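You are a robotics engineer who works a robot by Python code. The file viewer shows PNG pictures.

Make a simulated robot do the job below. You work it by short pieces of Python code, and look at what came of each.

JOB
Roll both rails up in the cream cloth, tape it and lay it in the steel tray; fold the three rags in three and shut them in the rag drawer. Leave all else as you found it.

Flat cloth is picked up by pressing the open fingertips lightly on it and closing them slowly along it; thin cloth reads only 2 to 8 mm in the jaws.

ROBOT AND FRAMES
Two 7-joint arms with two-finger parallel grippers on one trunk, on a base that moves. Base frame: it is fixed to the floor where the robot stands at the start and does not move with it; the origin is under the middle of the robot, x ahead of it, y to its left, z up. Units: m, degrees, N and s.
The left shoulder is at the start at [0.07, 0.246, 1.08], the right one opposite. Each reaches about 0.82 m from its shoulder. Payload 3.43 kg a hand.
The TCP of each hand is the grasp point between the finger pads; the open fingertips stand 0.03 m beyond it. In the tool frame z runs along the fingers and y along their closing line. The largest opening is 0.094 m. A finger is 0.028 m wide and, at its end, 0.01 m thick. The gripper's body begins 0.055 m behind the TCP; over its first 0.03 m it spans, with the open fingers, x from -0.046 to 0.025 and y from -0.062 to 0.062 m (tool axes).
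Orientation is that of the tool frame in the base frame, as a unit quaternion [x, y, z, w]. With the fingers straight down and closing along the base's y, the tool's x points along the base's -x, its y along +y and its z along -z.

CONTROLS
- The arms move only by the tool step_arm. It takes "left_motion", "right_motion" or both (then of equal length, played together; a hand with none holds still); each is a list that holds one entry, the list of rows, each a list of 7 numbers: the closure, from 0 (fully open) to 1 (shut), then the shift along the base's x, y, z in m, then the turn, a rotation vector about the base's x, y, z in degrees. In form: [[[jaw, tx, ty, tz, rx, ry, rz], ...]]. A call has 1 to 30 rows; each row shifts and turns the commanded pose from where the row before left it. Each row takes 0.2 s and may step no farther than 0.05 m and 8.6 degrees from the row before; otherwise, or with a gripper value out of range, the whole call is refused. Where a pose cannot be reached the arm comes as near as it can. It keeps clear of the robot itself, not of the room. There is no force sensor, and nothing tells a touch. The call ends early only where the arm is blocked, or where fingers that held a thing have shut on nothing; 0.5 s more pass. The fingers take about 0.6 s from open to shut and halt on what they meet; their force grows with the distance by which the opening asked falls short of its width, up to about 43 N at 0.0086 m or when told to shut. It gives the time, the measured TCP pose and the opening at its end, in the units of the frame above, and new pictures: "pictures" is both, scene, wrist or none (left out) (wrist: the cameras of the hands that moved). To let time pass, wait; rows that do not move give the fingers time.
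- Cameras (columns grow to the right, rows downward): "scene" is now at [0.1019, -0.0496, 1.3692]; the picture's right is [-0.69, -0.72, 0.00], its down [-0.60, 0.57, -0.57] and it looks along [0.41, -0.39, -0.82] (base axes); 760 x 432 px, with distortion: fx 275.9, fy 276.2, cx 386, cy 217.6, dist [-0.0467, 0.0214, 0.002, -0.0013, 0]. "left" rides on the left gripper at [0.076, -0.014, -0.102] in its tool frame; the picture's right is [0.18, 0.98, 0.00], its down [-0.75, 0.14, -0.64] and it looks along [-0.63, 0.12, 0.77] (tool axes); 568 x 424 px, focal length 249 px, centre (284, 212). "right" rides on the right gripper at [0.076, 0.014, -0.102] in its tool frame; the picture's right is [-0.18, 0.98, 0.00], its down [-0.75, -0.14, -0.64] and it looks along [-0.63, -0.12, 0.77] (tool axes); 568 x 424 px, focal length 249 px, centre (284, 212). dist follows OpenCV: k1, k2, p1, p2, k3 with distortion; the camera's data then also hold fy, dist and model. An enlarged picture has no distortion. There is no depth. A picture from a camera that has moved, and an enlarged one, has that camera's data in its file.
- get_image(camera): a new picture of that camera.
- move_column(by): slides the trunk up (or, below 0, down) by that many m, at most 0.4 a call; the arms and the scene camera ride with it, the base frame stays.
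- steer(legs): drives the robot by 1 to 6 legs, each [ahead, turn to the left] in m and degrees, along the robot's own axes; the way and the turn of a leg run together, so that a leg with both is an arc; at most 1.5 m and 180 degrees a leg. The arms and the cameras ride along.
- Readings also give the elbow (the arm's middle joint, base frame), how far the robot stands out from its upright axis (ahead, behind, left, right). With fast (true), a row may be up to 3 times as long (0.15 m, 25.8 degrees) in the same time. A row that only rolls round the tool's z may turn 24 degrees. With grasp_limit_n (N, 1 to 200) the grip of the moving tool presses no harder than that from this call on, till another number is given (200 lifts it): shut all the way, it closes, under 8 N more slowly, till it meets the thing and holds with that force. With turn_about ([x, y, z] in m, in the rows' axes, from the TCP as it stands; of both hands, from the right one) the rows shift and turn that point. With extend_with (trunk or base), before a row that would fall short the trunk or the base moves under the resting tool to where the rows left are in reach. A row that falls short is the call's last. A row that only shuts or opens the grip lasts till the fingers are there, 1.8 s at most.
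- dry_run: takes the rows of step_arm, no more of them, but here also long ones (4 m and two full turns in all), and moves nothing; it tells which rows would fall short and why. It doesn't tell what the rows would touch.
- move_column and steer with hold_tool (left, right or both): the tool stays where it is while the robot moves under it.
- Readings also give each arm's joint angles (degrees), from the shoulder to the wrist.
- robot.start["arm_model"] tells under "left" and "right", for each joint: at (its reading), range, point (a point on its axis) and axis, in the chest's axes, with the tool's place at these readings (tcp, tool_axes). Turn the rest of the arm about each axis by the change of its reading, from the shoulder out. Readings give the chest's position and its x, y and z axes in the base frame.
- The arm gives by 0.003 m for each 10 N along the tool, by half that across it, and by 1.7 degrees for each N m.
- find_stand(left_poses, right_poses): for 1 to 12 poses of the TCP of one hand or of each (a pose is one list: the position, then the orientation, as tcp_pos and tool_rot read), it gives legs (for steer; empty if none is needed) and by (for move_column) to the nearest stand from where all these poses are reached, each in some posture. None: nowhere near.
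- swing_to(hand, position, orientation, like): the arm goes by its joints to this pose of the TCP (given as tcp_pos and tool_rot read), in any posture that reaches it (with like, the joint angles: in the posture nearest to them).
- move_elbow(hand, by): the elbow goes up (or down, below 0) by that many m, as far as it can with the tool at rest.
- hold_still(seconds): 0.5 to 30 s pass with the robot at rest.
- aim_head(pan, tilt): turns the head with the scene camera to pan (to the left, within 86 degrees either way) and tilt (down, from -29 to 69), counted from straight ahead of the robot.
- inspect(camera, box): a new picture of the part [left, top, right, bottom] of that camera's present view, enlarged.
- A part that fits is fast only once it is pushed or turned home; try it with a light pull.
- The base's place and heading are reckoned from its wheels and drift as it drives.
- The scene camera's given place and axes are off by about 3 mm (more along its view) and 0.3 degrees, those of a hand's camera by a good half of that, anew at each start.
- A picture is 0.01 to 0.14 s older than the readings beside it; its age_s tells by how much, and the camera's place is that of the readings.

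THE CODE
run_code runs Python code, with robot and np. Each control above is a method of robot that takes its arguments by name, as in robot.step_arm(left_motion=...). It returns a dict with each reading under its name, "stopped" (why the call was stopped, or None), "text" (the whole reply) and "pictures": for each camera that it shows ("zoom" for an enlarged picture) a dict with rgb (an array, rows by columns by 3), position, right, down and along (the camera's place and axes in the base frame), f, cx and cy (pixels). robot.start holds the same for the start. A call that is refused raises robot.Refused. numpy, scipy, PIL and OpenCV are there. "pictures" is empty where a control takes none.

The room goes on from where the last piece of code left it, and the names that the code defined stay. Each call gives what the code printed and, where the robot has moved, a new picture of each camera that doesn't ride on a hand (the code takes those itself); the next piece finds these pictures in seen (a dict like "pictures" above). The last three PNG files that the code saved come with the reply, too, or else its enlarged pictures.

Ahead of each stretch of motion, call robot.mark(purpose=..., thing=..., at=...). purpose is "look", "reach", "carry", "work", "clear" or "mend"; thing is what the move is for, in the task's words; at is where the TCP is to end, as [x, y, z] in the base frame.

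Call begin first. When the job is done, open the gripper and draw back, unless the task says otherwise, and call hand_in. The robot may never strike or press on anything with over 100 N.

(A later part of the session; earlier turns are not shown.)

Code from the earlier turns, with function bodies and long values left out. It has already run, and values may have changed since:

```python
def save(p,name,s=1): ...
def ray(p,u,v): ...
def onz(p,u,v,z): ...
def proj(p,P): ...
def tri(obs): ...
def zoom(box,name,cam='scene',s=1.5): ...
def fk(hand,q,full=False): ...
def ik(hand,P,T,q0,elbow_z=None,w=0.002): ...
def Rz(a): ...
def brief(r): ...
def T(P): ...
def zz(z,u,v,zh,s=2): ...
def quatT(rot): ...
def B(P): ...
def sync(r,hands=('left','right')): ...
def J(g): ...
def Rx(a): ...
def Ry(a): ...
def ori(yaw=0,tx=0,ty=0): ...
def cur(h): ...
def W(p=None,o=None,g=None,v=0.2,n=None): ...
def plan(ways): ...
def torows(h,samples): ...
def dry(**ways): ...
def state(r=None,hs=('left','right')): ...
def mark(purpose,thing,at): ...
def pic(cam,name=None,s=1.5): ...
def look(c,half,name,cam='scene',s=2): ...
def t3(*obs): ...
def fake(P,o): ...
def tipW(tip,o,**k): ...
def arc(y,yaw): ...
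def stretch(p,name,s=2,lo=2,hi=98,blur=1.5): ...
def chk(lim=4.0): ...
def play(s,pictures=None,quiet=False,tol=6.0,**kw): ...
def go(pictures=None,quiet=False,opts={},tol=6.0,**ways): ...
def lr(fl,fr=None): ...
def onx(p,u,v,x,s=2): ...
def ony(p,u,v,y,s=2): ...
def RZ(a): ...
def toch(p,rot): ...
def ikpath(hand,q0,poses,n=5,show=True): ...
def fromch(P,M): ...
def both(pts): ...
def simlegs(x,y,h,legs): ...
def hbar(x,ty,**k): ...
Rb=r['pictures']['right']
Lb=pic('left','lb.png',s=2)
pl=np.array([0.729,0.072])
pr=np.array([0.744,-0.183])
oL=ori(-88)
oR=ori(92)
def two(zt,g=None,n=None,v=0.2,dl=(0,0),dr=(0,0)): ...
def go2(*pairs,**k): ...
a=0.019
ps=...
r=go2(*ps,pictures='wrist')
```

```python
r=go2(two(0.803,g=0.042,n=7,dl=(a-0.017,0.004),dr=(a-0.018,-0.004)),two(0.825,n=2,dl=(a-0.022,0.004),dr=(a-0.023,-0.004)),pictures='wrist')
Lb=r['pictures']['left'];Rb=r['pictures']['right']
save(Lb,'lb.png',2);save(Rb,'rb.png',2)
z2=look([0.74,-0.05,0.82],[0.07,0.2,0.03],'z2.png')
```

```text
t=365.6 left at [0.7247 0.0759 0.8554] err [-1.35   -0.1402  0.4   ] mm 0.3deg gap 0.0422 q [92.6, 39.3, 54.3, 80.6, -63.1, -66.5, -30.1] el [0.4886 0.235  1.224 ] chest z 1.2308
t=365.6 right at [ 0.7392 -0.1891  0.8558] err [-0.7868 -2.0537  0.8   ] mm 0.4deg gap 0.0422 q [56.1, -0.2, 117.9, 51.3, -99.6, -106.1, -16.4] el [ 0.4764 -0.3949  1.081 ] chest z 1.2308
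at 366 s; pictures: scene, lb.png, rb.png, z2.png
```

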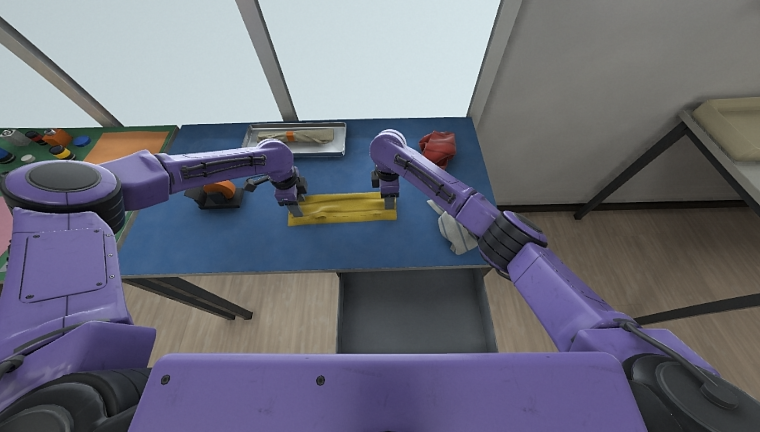

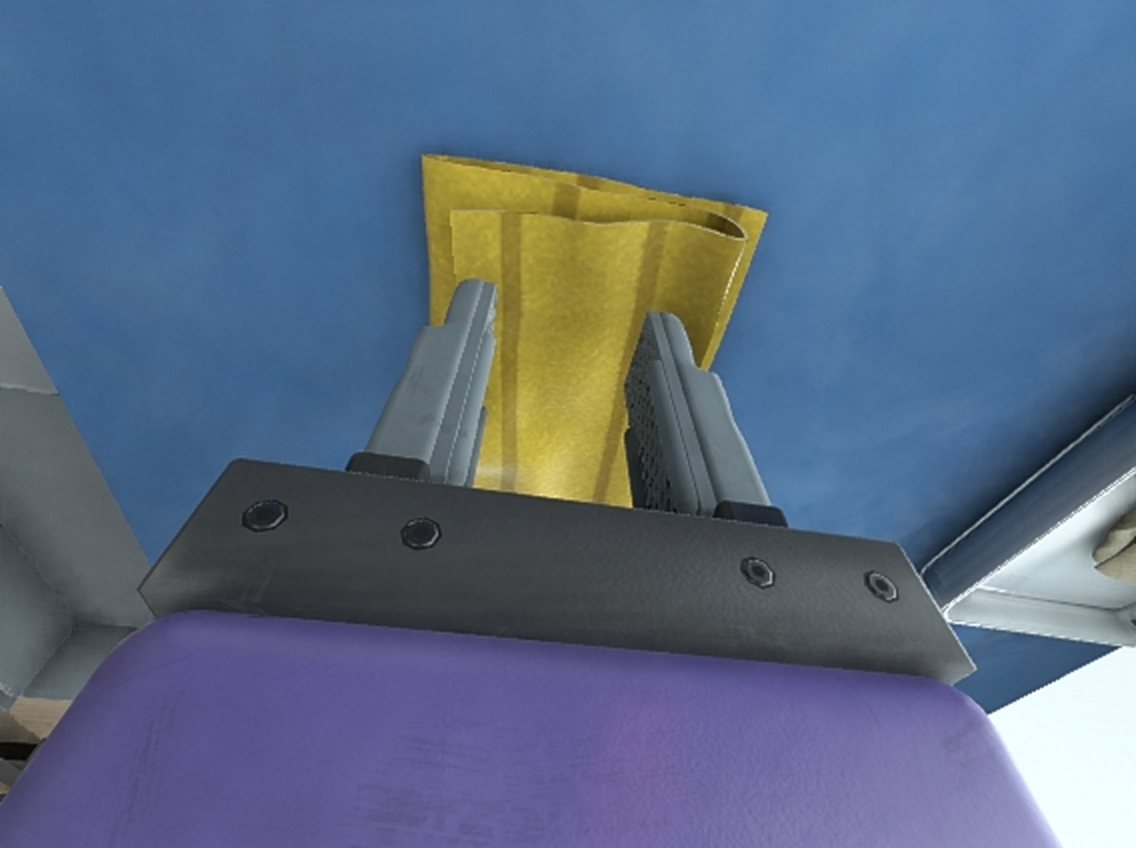

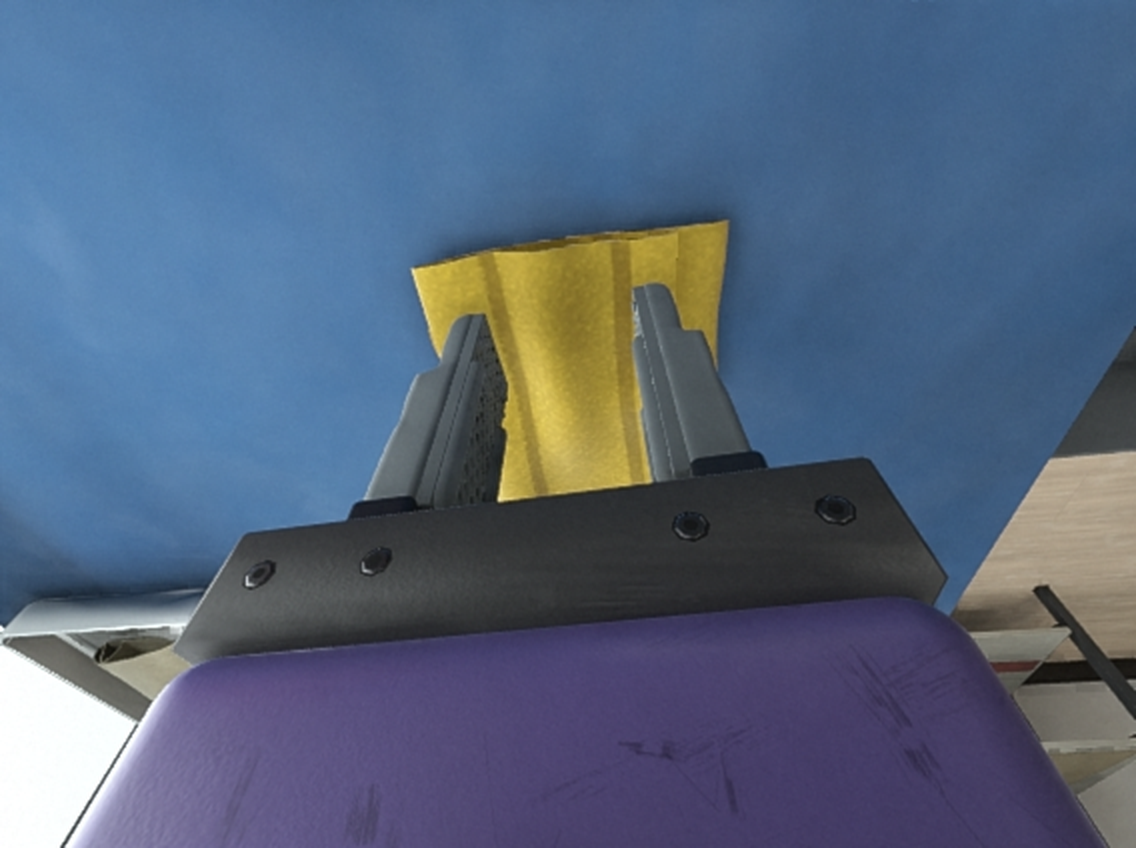

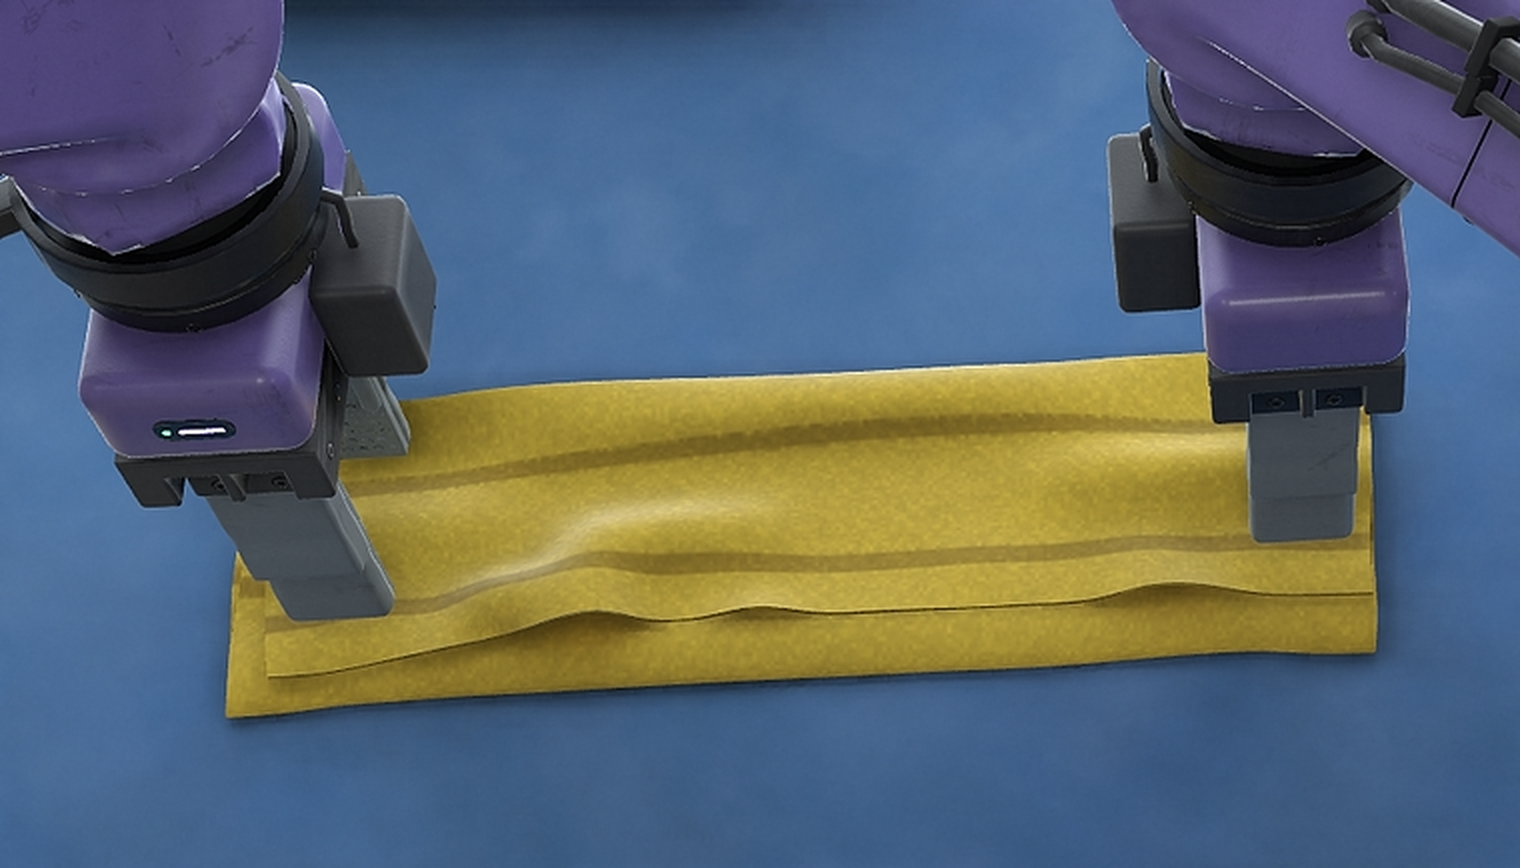

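```python
print('L',[np.round(zz(Lb,u,v,0.803),3) for u,v in ((422,155),(430,310),(451,210),(767,212))])
print('R',[np.round(zz(Rb,u,v,0.803),3) for u,v in ((728,220),(717,360),(678,233),(412,268))])
fl=zz(Lb,430,310,0.803)[0]; fr=zz(Rb,720,320,0.803)[0]
G=0.052
pl=np.array([fl-0.007+G/2,0.078]); pr=np.array([fr-0.007+G/2,-0.190]); oL=ori(-88,ty=-5); oR=ori(92,ty=-5)
print(pl,pr)
mark('reach','folded yellow rag, near edge',[*pl,0.831])
r=go2(two(0.815,g=G,n=3),two(0.8005,n=2),pictures='wrist')
save(r['pictures']['left'],'lb.png',2);save(r['pictures']['right'],'rb.png',2)
```

```text
L [array([0.674, 0.113, 0.803]), array([0.678, 0.066, 0.803]), array([0.683, 0.1  , 0.803]), array([0.776, 0.12 , 0.803])]
R [array([ 0.689, -0.209,  0.803]), array([ 0.69 , -0.159,  0.803]), array([ 0.704, -0.208,  0.803]), array([ 0.789, -0.209,  0.803])]
[0.6974 0.078 ] [ 0.7085 -0.19  ]
t=366.9 left at [0.6937 0.0779 0.8335] err [-1.0252 -0.0647  3.1142] mm 0.1deg gap 0.0521 q [92.6, 43.9, 51.2, 90.7, -77.5, -58.2, -22.1] el [0.4744 0.2549 1.223 ] chest z 1.2309
t=366.9 right at [ 0.7049 -0.1917  0.833 ] err [-0.9885 -1.7275  2.6142] mm 0.3deg gap 0.0521 q [48.8, 7.1, 115.5, 67.5, -106.2, -103.3, -10.2] el [ 0.4548 -0.4314  1.049 ] chest z 1.2309
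at 367 s; pictures: scene, lb.png, rb.png
```

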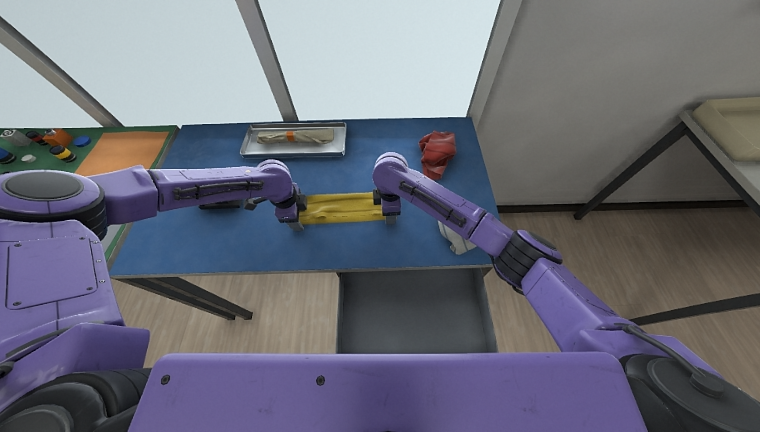

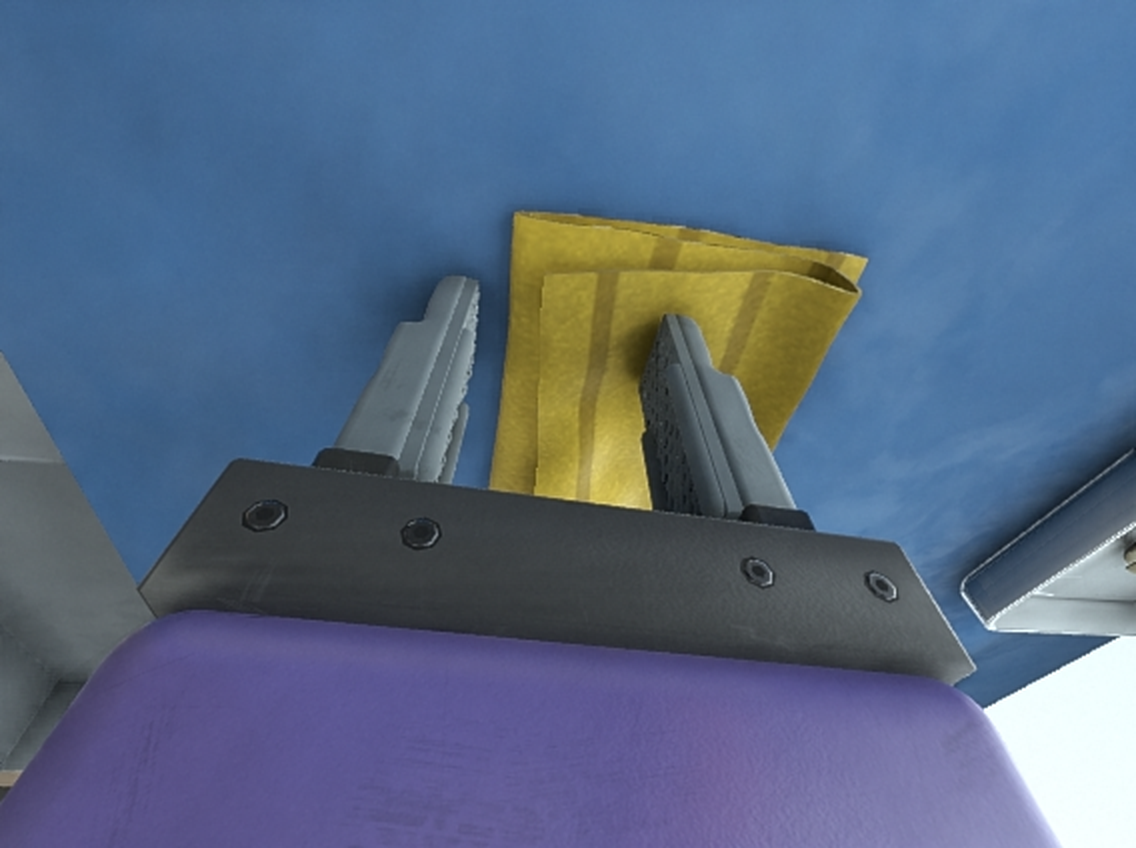

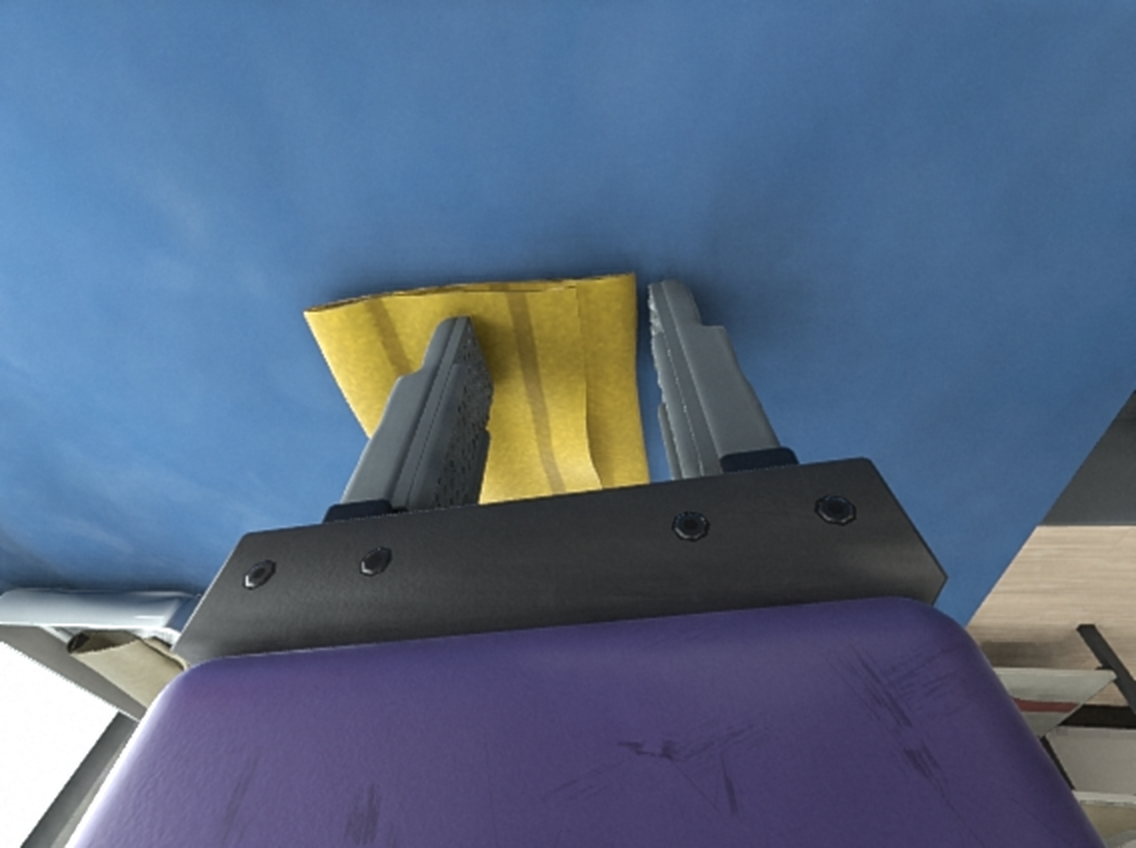

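```python
mark('work','folded yellow rag, pinch',[pl[0]+0.02,pl[1],0.831])
oL=ori(-88,ty=-8); oR=ori(92,ty=-8)
r=go2(two(0.8008,g=0.025,n=5,dl=(0.011,0),dr=(0.0095,0)),pictures='wrist',opts=dict(grasp_limit_n=25))
save(r['pictures']['left'],'lb.png',2);save(r['pictures']['right'],'rb.png',2)
```

```text
t=368.6 left at [0.7017 0.0784 0.8332] err [-2.4734  0.4038  2.692 ] mm 0.3deg gap 0.0252 q [92.7, 43.7, 50.8, 90.6, -80.7, -55.9, -21.0] el [0.4747 0.2539 1.223 ] chest z 1.2307
t=368.6 right at [ 0.7112 -0.1917  0.8325] err [-2.568  -1.7376  1.992 ] mm 0.1deg gap 0.0248 q [49.2, 7.7, 114.4, 67.9, -108.7, -100.2, -10.7] el [ 0.4554 -0.4333  1.05  ] chest z 1.2307
at 369 s; pictures: scene, lb.png, rb.png
```

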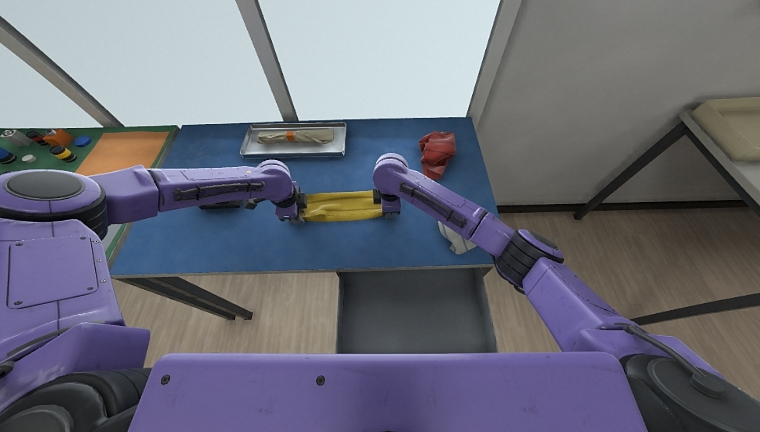

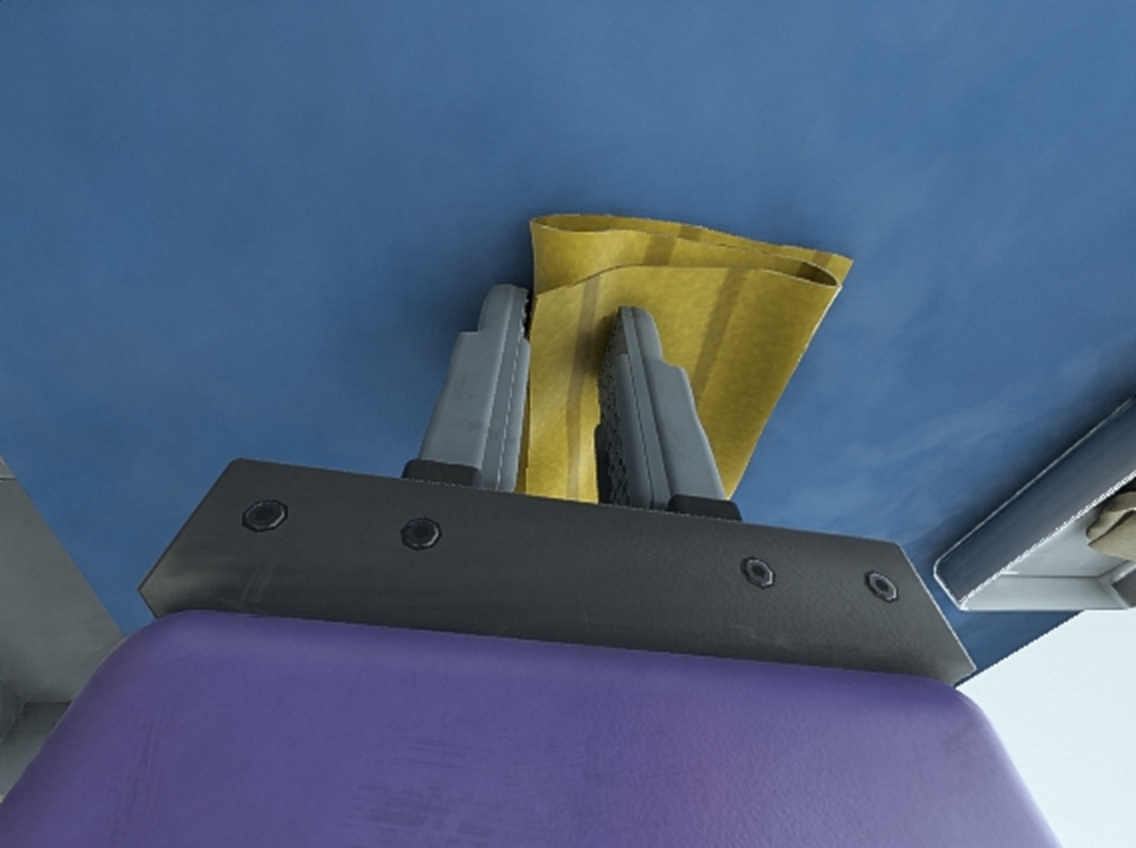

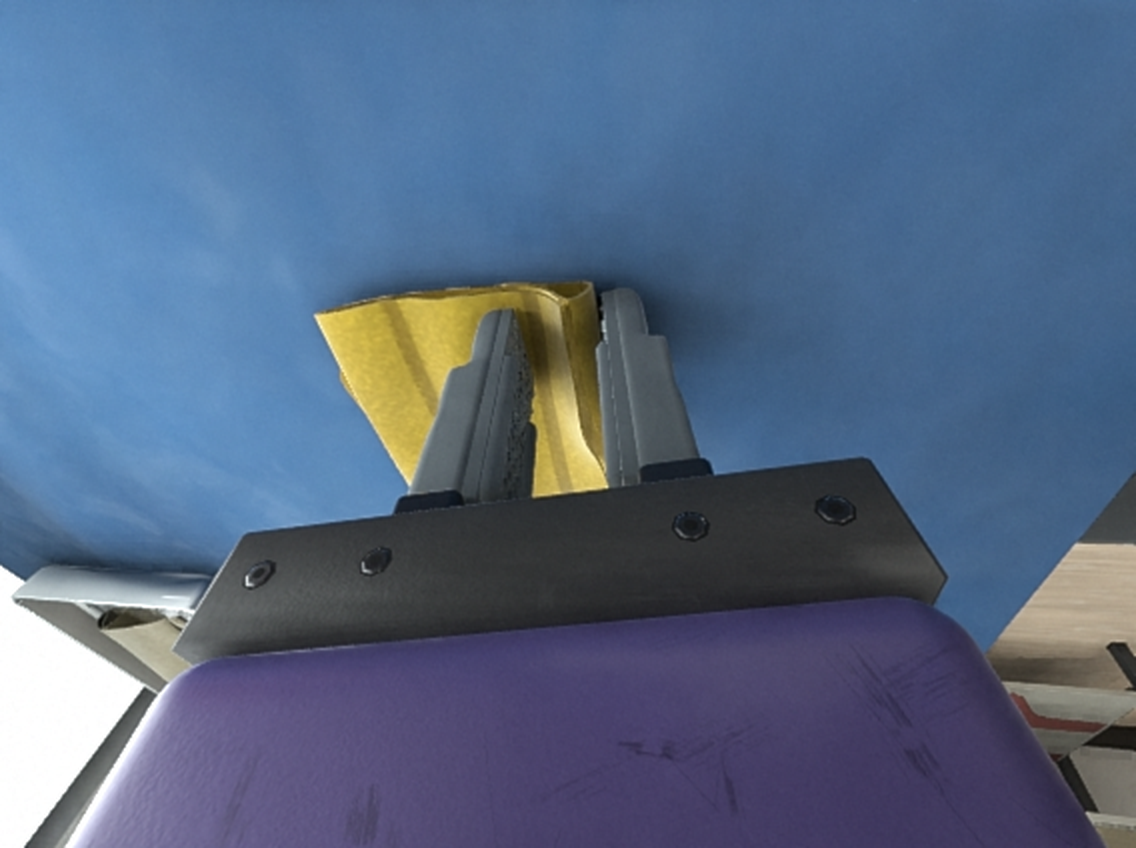

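```python
oL=ori(-88,ty=-10); oR=ori(92,ty=-10)
r=go2(two(0.8012,g=0.0,n=5,dl=(0.023,0),dr=(0.0215,0)),two(0.802,g=0.0,n=2,dl=(0.023,0),dr=(0.0215,0)),pictures='wrist',opts=dict(grasp_limit_n=25))
save(r['pictures']['left'],'la.png',2)
mark('carry','folded yellow rag',[pl[0]+0.02,pl[1],0.87])
r=go2(two(0.835,n=3,dl=(0.026,0.001),dr=(0.025,-0.001)),pictures='wrist')
save(r['pictures']['left'],'lb.png',2);save(r['pictures']['right'],'rb.png',2)
z2=look([0.74,-0.05,0.83],[0.07,0.2,0.03],'z2.png')
```

```text
t=370.3 left at [0.7137 0.0777 0.8333] err [-1.442  -0.3494  1.7558] mm 0.4deg gap 0.0097 q [92.6, 43.2, 50.7, 89.6, -83.4, -53.2, -20.5] el [0.4762 0.2523 1.222 ] chest z 1.2307
t=370.3 right at [ 0.7232 -0.1917  0.8343] err [-1.5698 -1.6668  2.7558] mm 0.1deg gap 0.0042 q [50.3, 7.3, 113.6, 66.4, -110.4, -97.5, -12.0] el [ 0.459  -0.4312  1.054 ] chest z 1.2307
t=371.4 left at [0.7174 0.0796 0.8646] err [-0.733   0.5724  0.0558] mm 0.2deg gap 0.009 q [97.1, 45.0, 50.6, 92.6, -80.0, -57.0, -20.6] el [0.4711 0.2591 1.239 ] chest z 1.2308
t=371.4 right at [ 0.7269 -0.1926  0.865 ] err [-1.3684 -1.561   0.4558] mm 0.2deg gap 0.0034 q [51.7, 8.2, 115.6, 70.0, -107.1, -103.3, -9.3] el [ 0.4628 -0.4374  1.061 ] chest z 1.2308
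at 372 s; pictures: scene, lb.png, rb.png, z2.png
```

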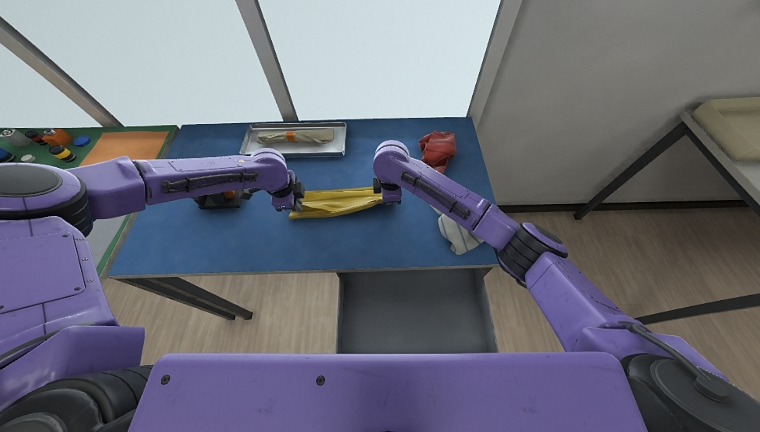

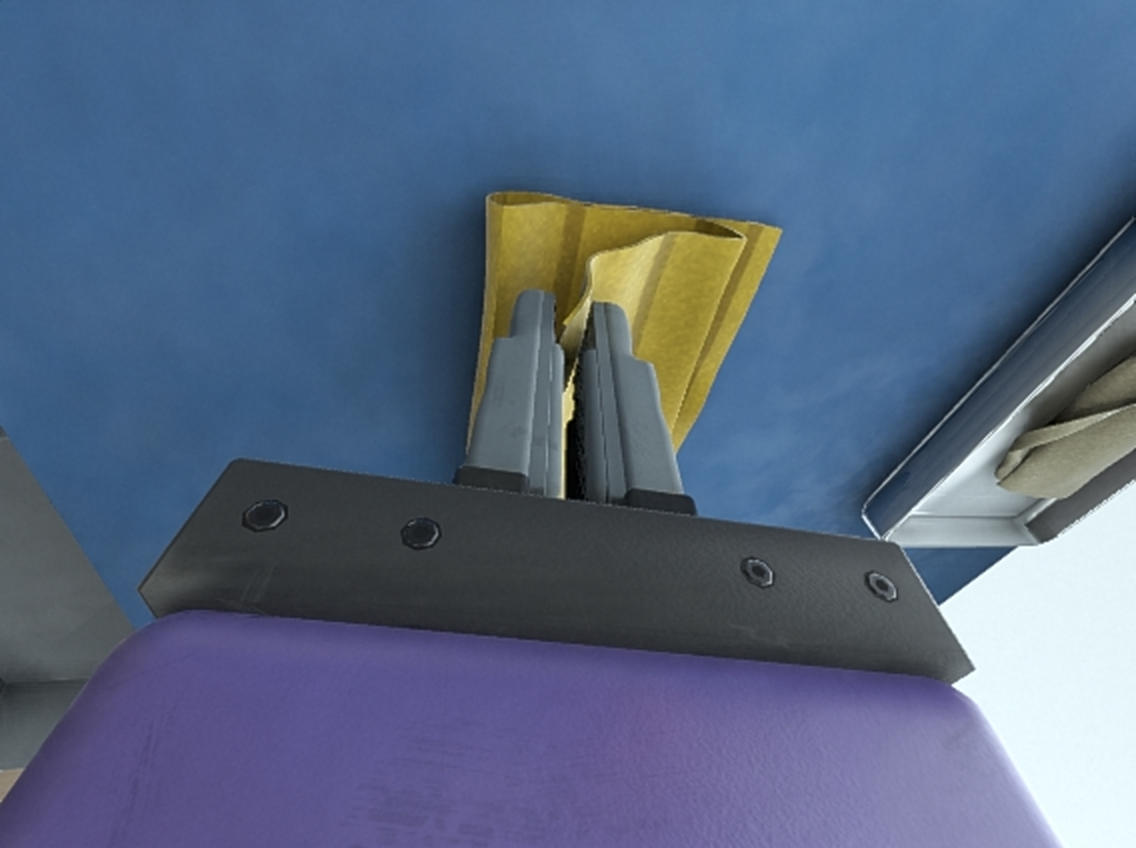

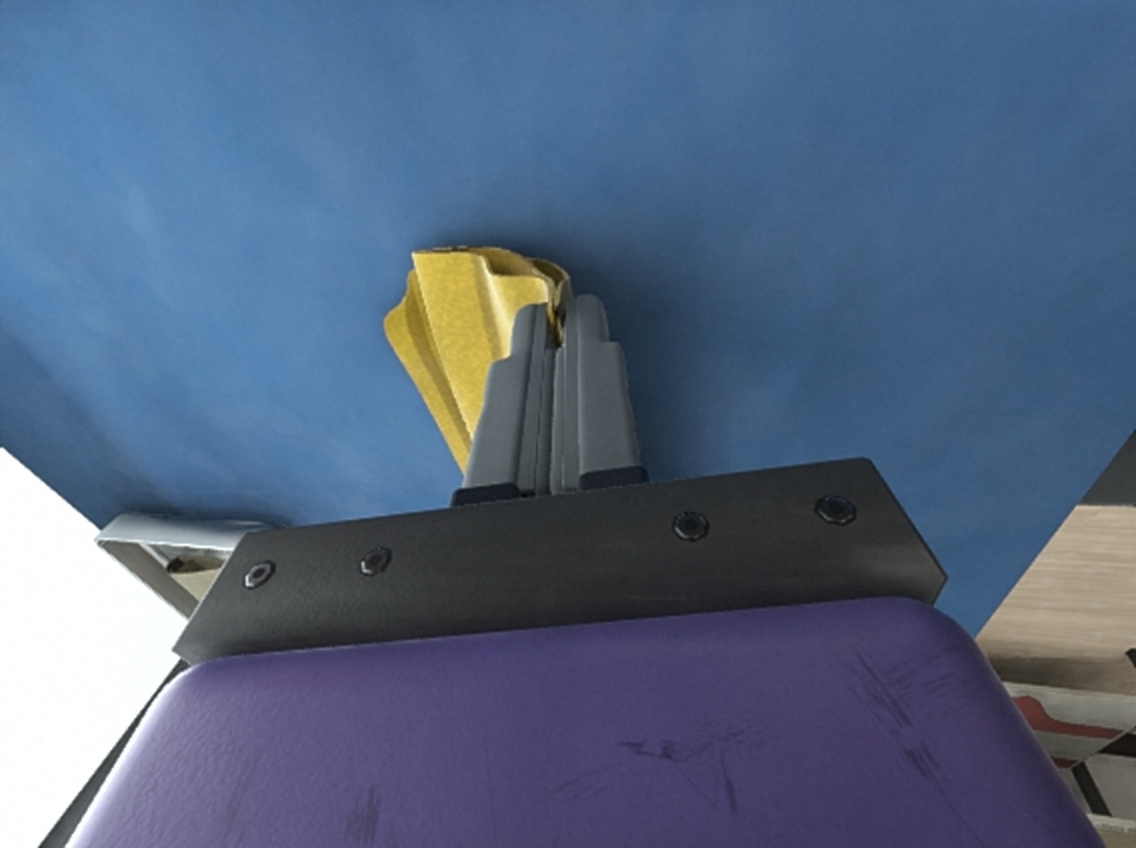

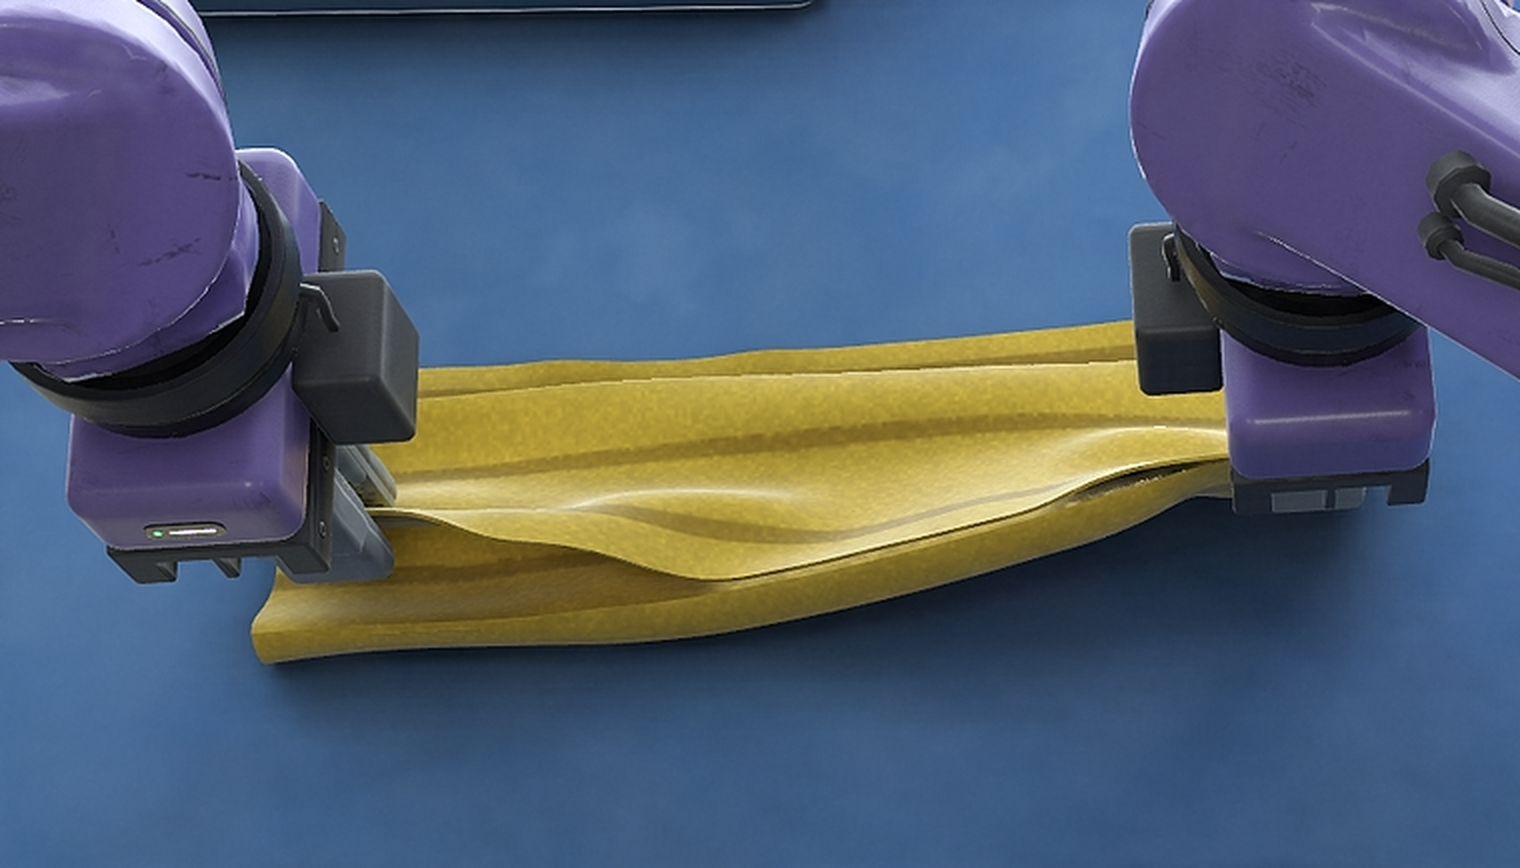

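```python
Lb=r['pictures']['left']
print([np.round(zz(Lb,u,v,0.805),3) for u,v in ((487,200),(481,310),(470,430),(782,229),(745,237))])
f1=zz(Lb,481,310,0.805)[0]
G=0.05
pl=np.array([f1-0.008+G/2,0.079]); oL=ori(-88,ty=-7)
mark('mend','folded yellow rag, near edge',[*pl,0.831])
wl=[tipW([pl[0]+0.008,pl[1],0.825],oL,g=0.025,n=3),tipW([*pl,0.815],oL,g=G,n=3),tipW([*pl,0.8005],oL,n=2)]
pR=cur('right')[0]+oR.apply([0,0,.03])
wr=[tipW(pR+[0,0,-0.01],oR,n=3),tipW(pR+[-0.005,0,-0.02],oR,n=3),tipW(pR+[-0.005,0,-0.022],oR,n=2)]
r=go(left=wl,right=wr,pictures='wrist')
save(r['pictures']['left'],'lb.png',2);save(r['pictures']['right'],'rb.png',2)
```

```text
[array([0.696, 0.108, 0.805]), array([0.698, 0.071, 0.805]), array([0.699, 0.015, 0.805]), array([0.796, 0.116, 0.805]), array([0.784, 0.111, 0.805])]
t=374.0 left at [0.7099 0.0792 0.8344] err [-1.3214  0.2447  4.1236] mm 0.1deg gap 0.0493 q [92.8, 42.6, 50.9, 88.2, -77.6, -56.5, -23.3] el [0.478  0.2497 1.222 ] chest z 1.2294
t=374.0 right at [ 0.7212 -0.1922  0.8435] err [-2.113  -1.162   0.9558] mm 0.2deg gap 0.0034 q [50.6, 8.2, 113.8, 68.7, -109.1, -99.6, -10.4] el [ 0.4594 -0.4363  1.055 ] chest z 1.2294
at 374 s; pictures: scene, lb.png, rb.png
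```

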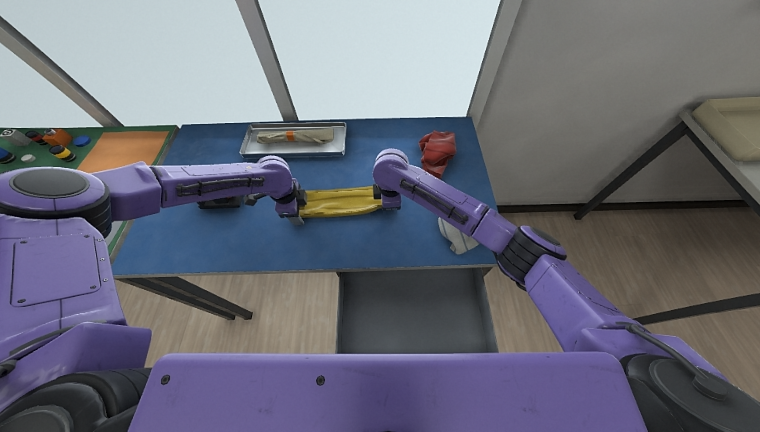

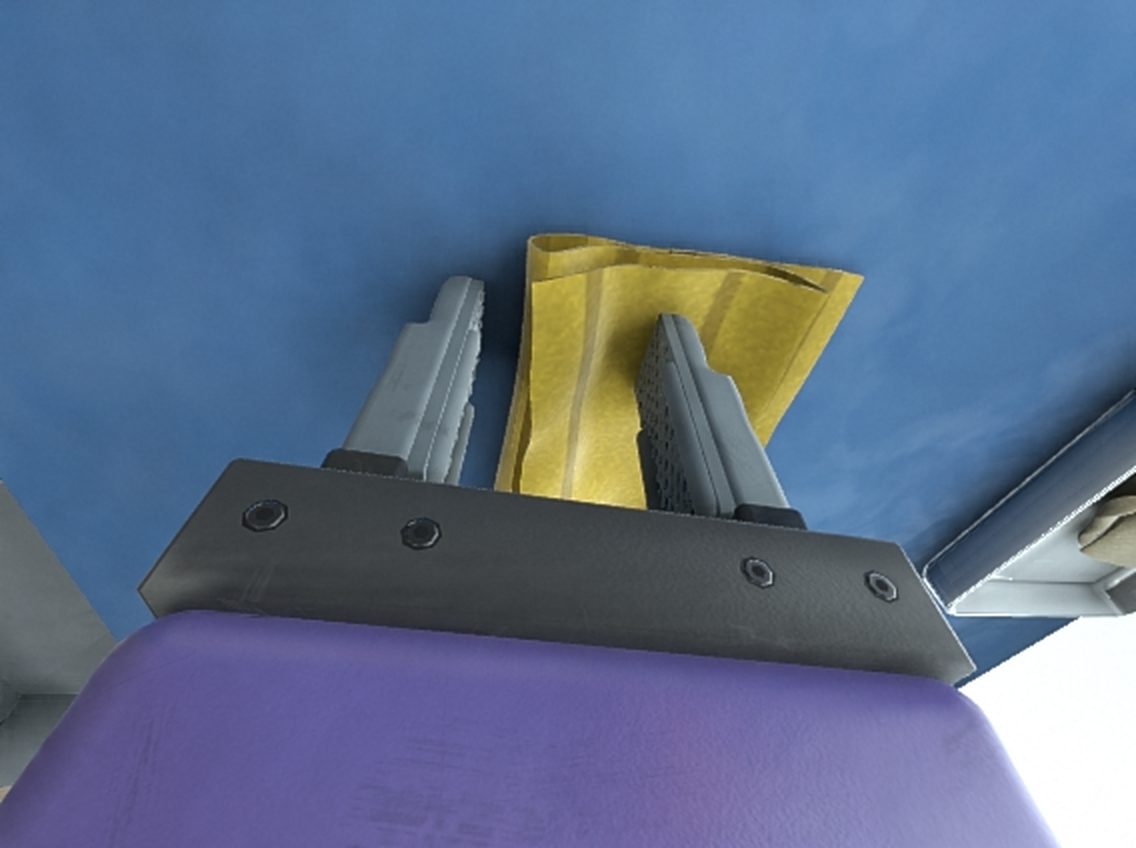

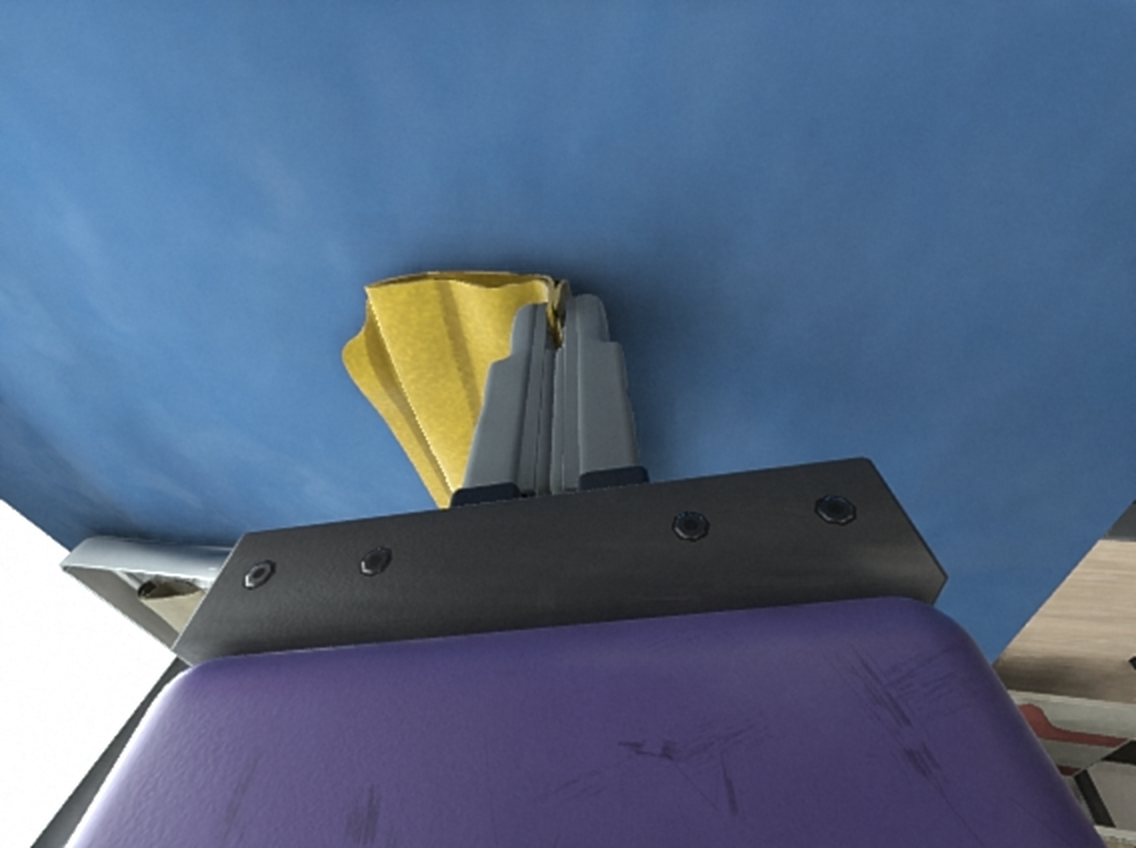

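```python
oL=ori(-88,ty=-10)
mark('work','folded yellow rag, pinch',[pl[0]+0.02,pl[1],0.831])
r=go(left=[tipW([pl[0]+0.022,pl[1],0.8018],oL,g=0.0,n=7),tipW([pl[0]+0.022,pl[1]+0.001,0.803],oL,g=0.0,n=3)],pictures='wrist',opts=dict(grasp_limit_n=43))
save(r['pictures']['left'],'la.png',2)
pL=np.array([pl[0]+0.022,pl[1]+0.001,0.803]); pR=cur('right')[0]+oR.apply([0,0,.03]); print(pL,pR)
mark('carry','folded yellow rag',[0.74,0.08,0.88])
r=go(left=[tipW([0.742,pL[1],0.85],oL,n=4)],right=[tipW([0.742,pR[1],0.85],oR,n=4)],pictures='wrist')
save(r['pictures']['left'],'lb.png',2)
z2=look([0.74,-0.05,0.83],[0.07,0.2,0.03],'z2.png')
```

```text
t=376.4 left at [0.7308 0.0808 0.8332] err [-0.8585  0.7934  0.6558] mm 0.3deg gap 0.008 q [92.3, 41.4, 51.0, 85.5, -79.8, -53.2, -24.4] el [0.4817 0.2445 1.22  ] chest z 1.2294
[0.7369 0.08   0.803 ] [ 0.7285 -0.191   0.813 ]
t=377.6 left at [0.7353 0.0805 0.8798] err [-1.5279  0.5364  0.2558] mm 0.3deg gap 0.0078 q [97.1, 44.3, 52.9, 89.3, -76.4, -59.4, -23.8] el [0.4732 0.2555 1.241 ] chest z 1.2311
t=377.6 right at [ 0.7365 -0.1928  0.8797] err [-0.3395 -1.7821  0.1558] mm 0.2deg gap 0.0034 q [53.2, 7.3, 116.8, 68.6, -106.0, -104.8, -9.8] el [ 0.4678 -0.4328  1.068 ] chest z 1.2311
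at 378 s; pictures: scene, la.png, lb.png, z2.png
```

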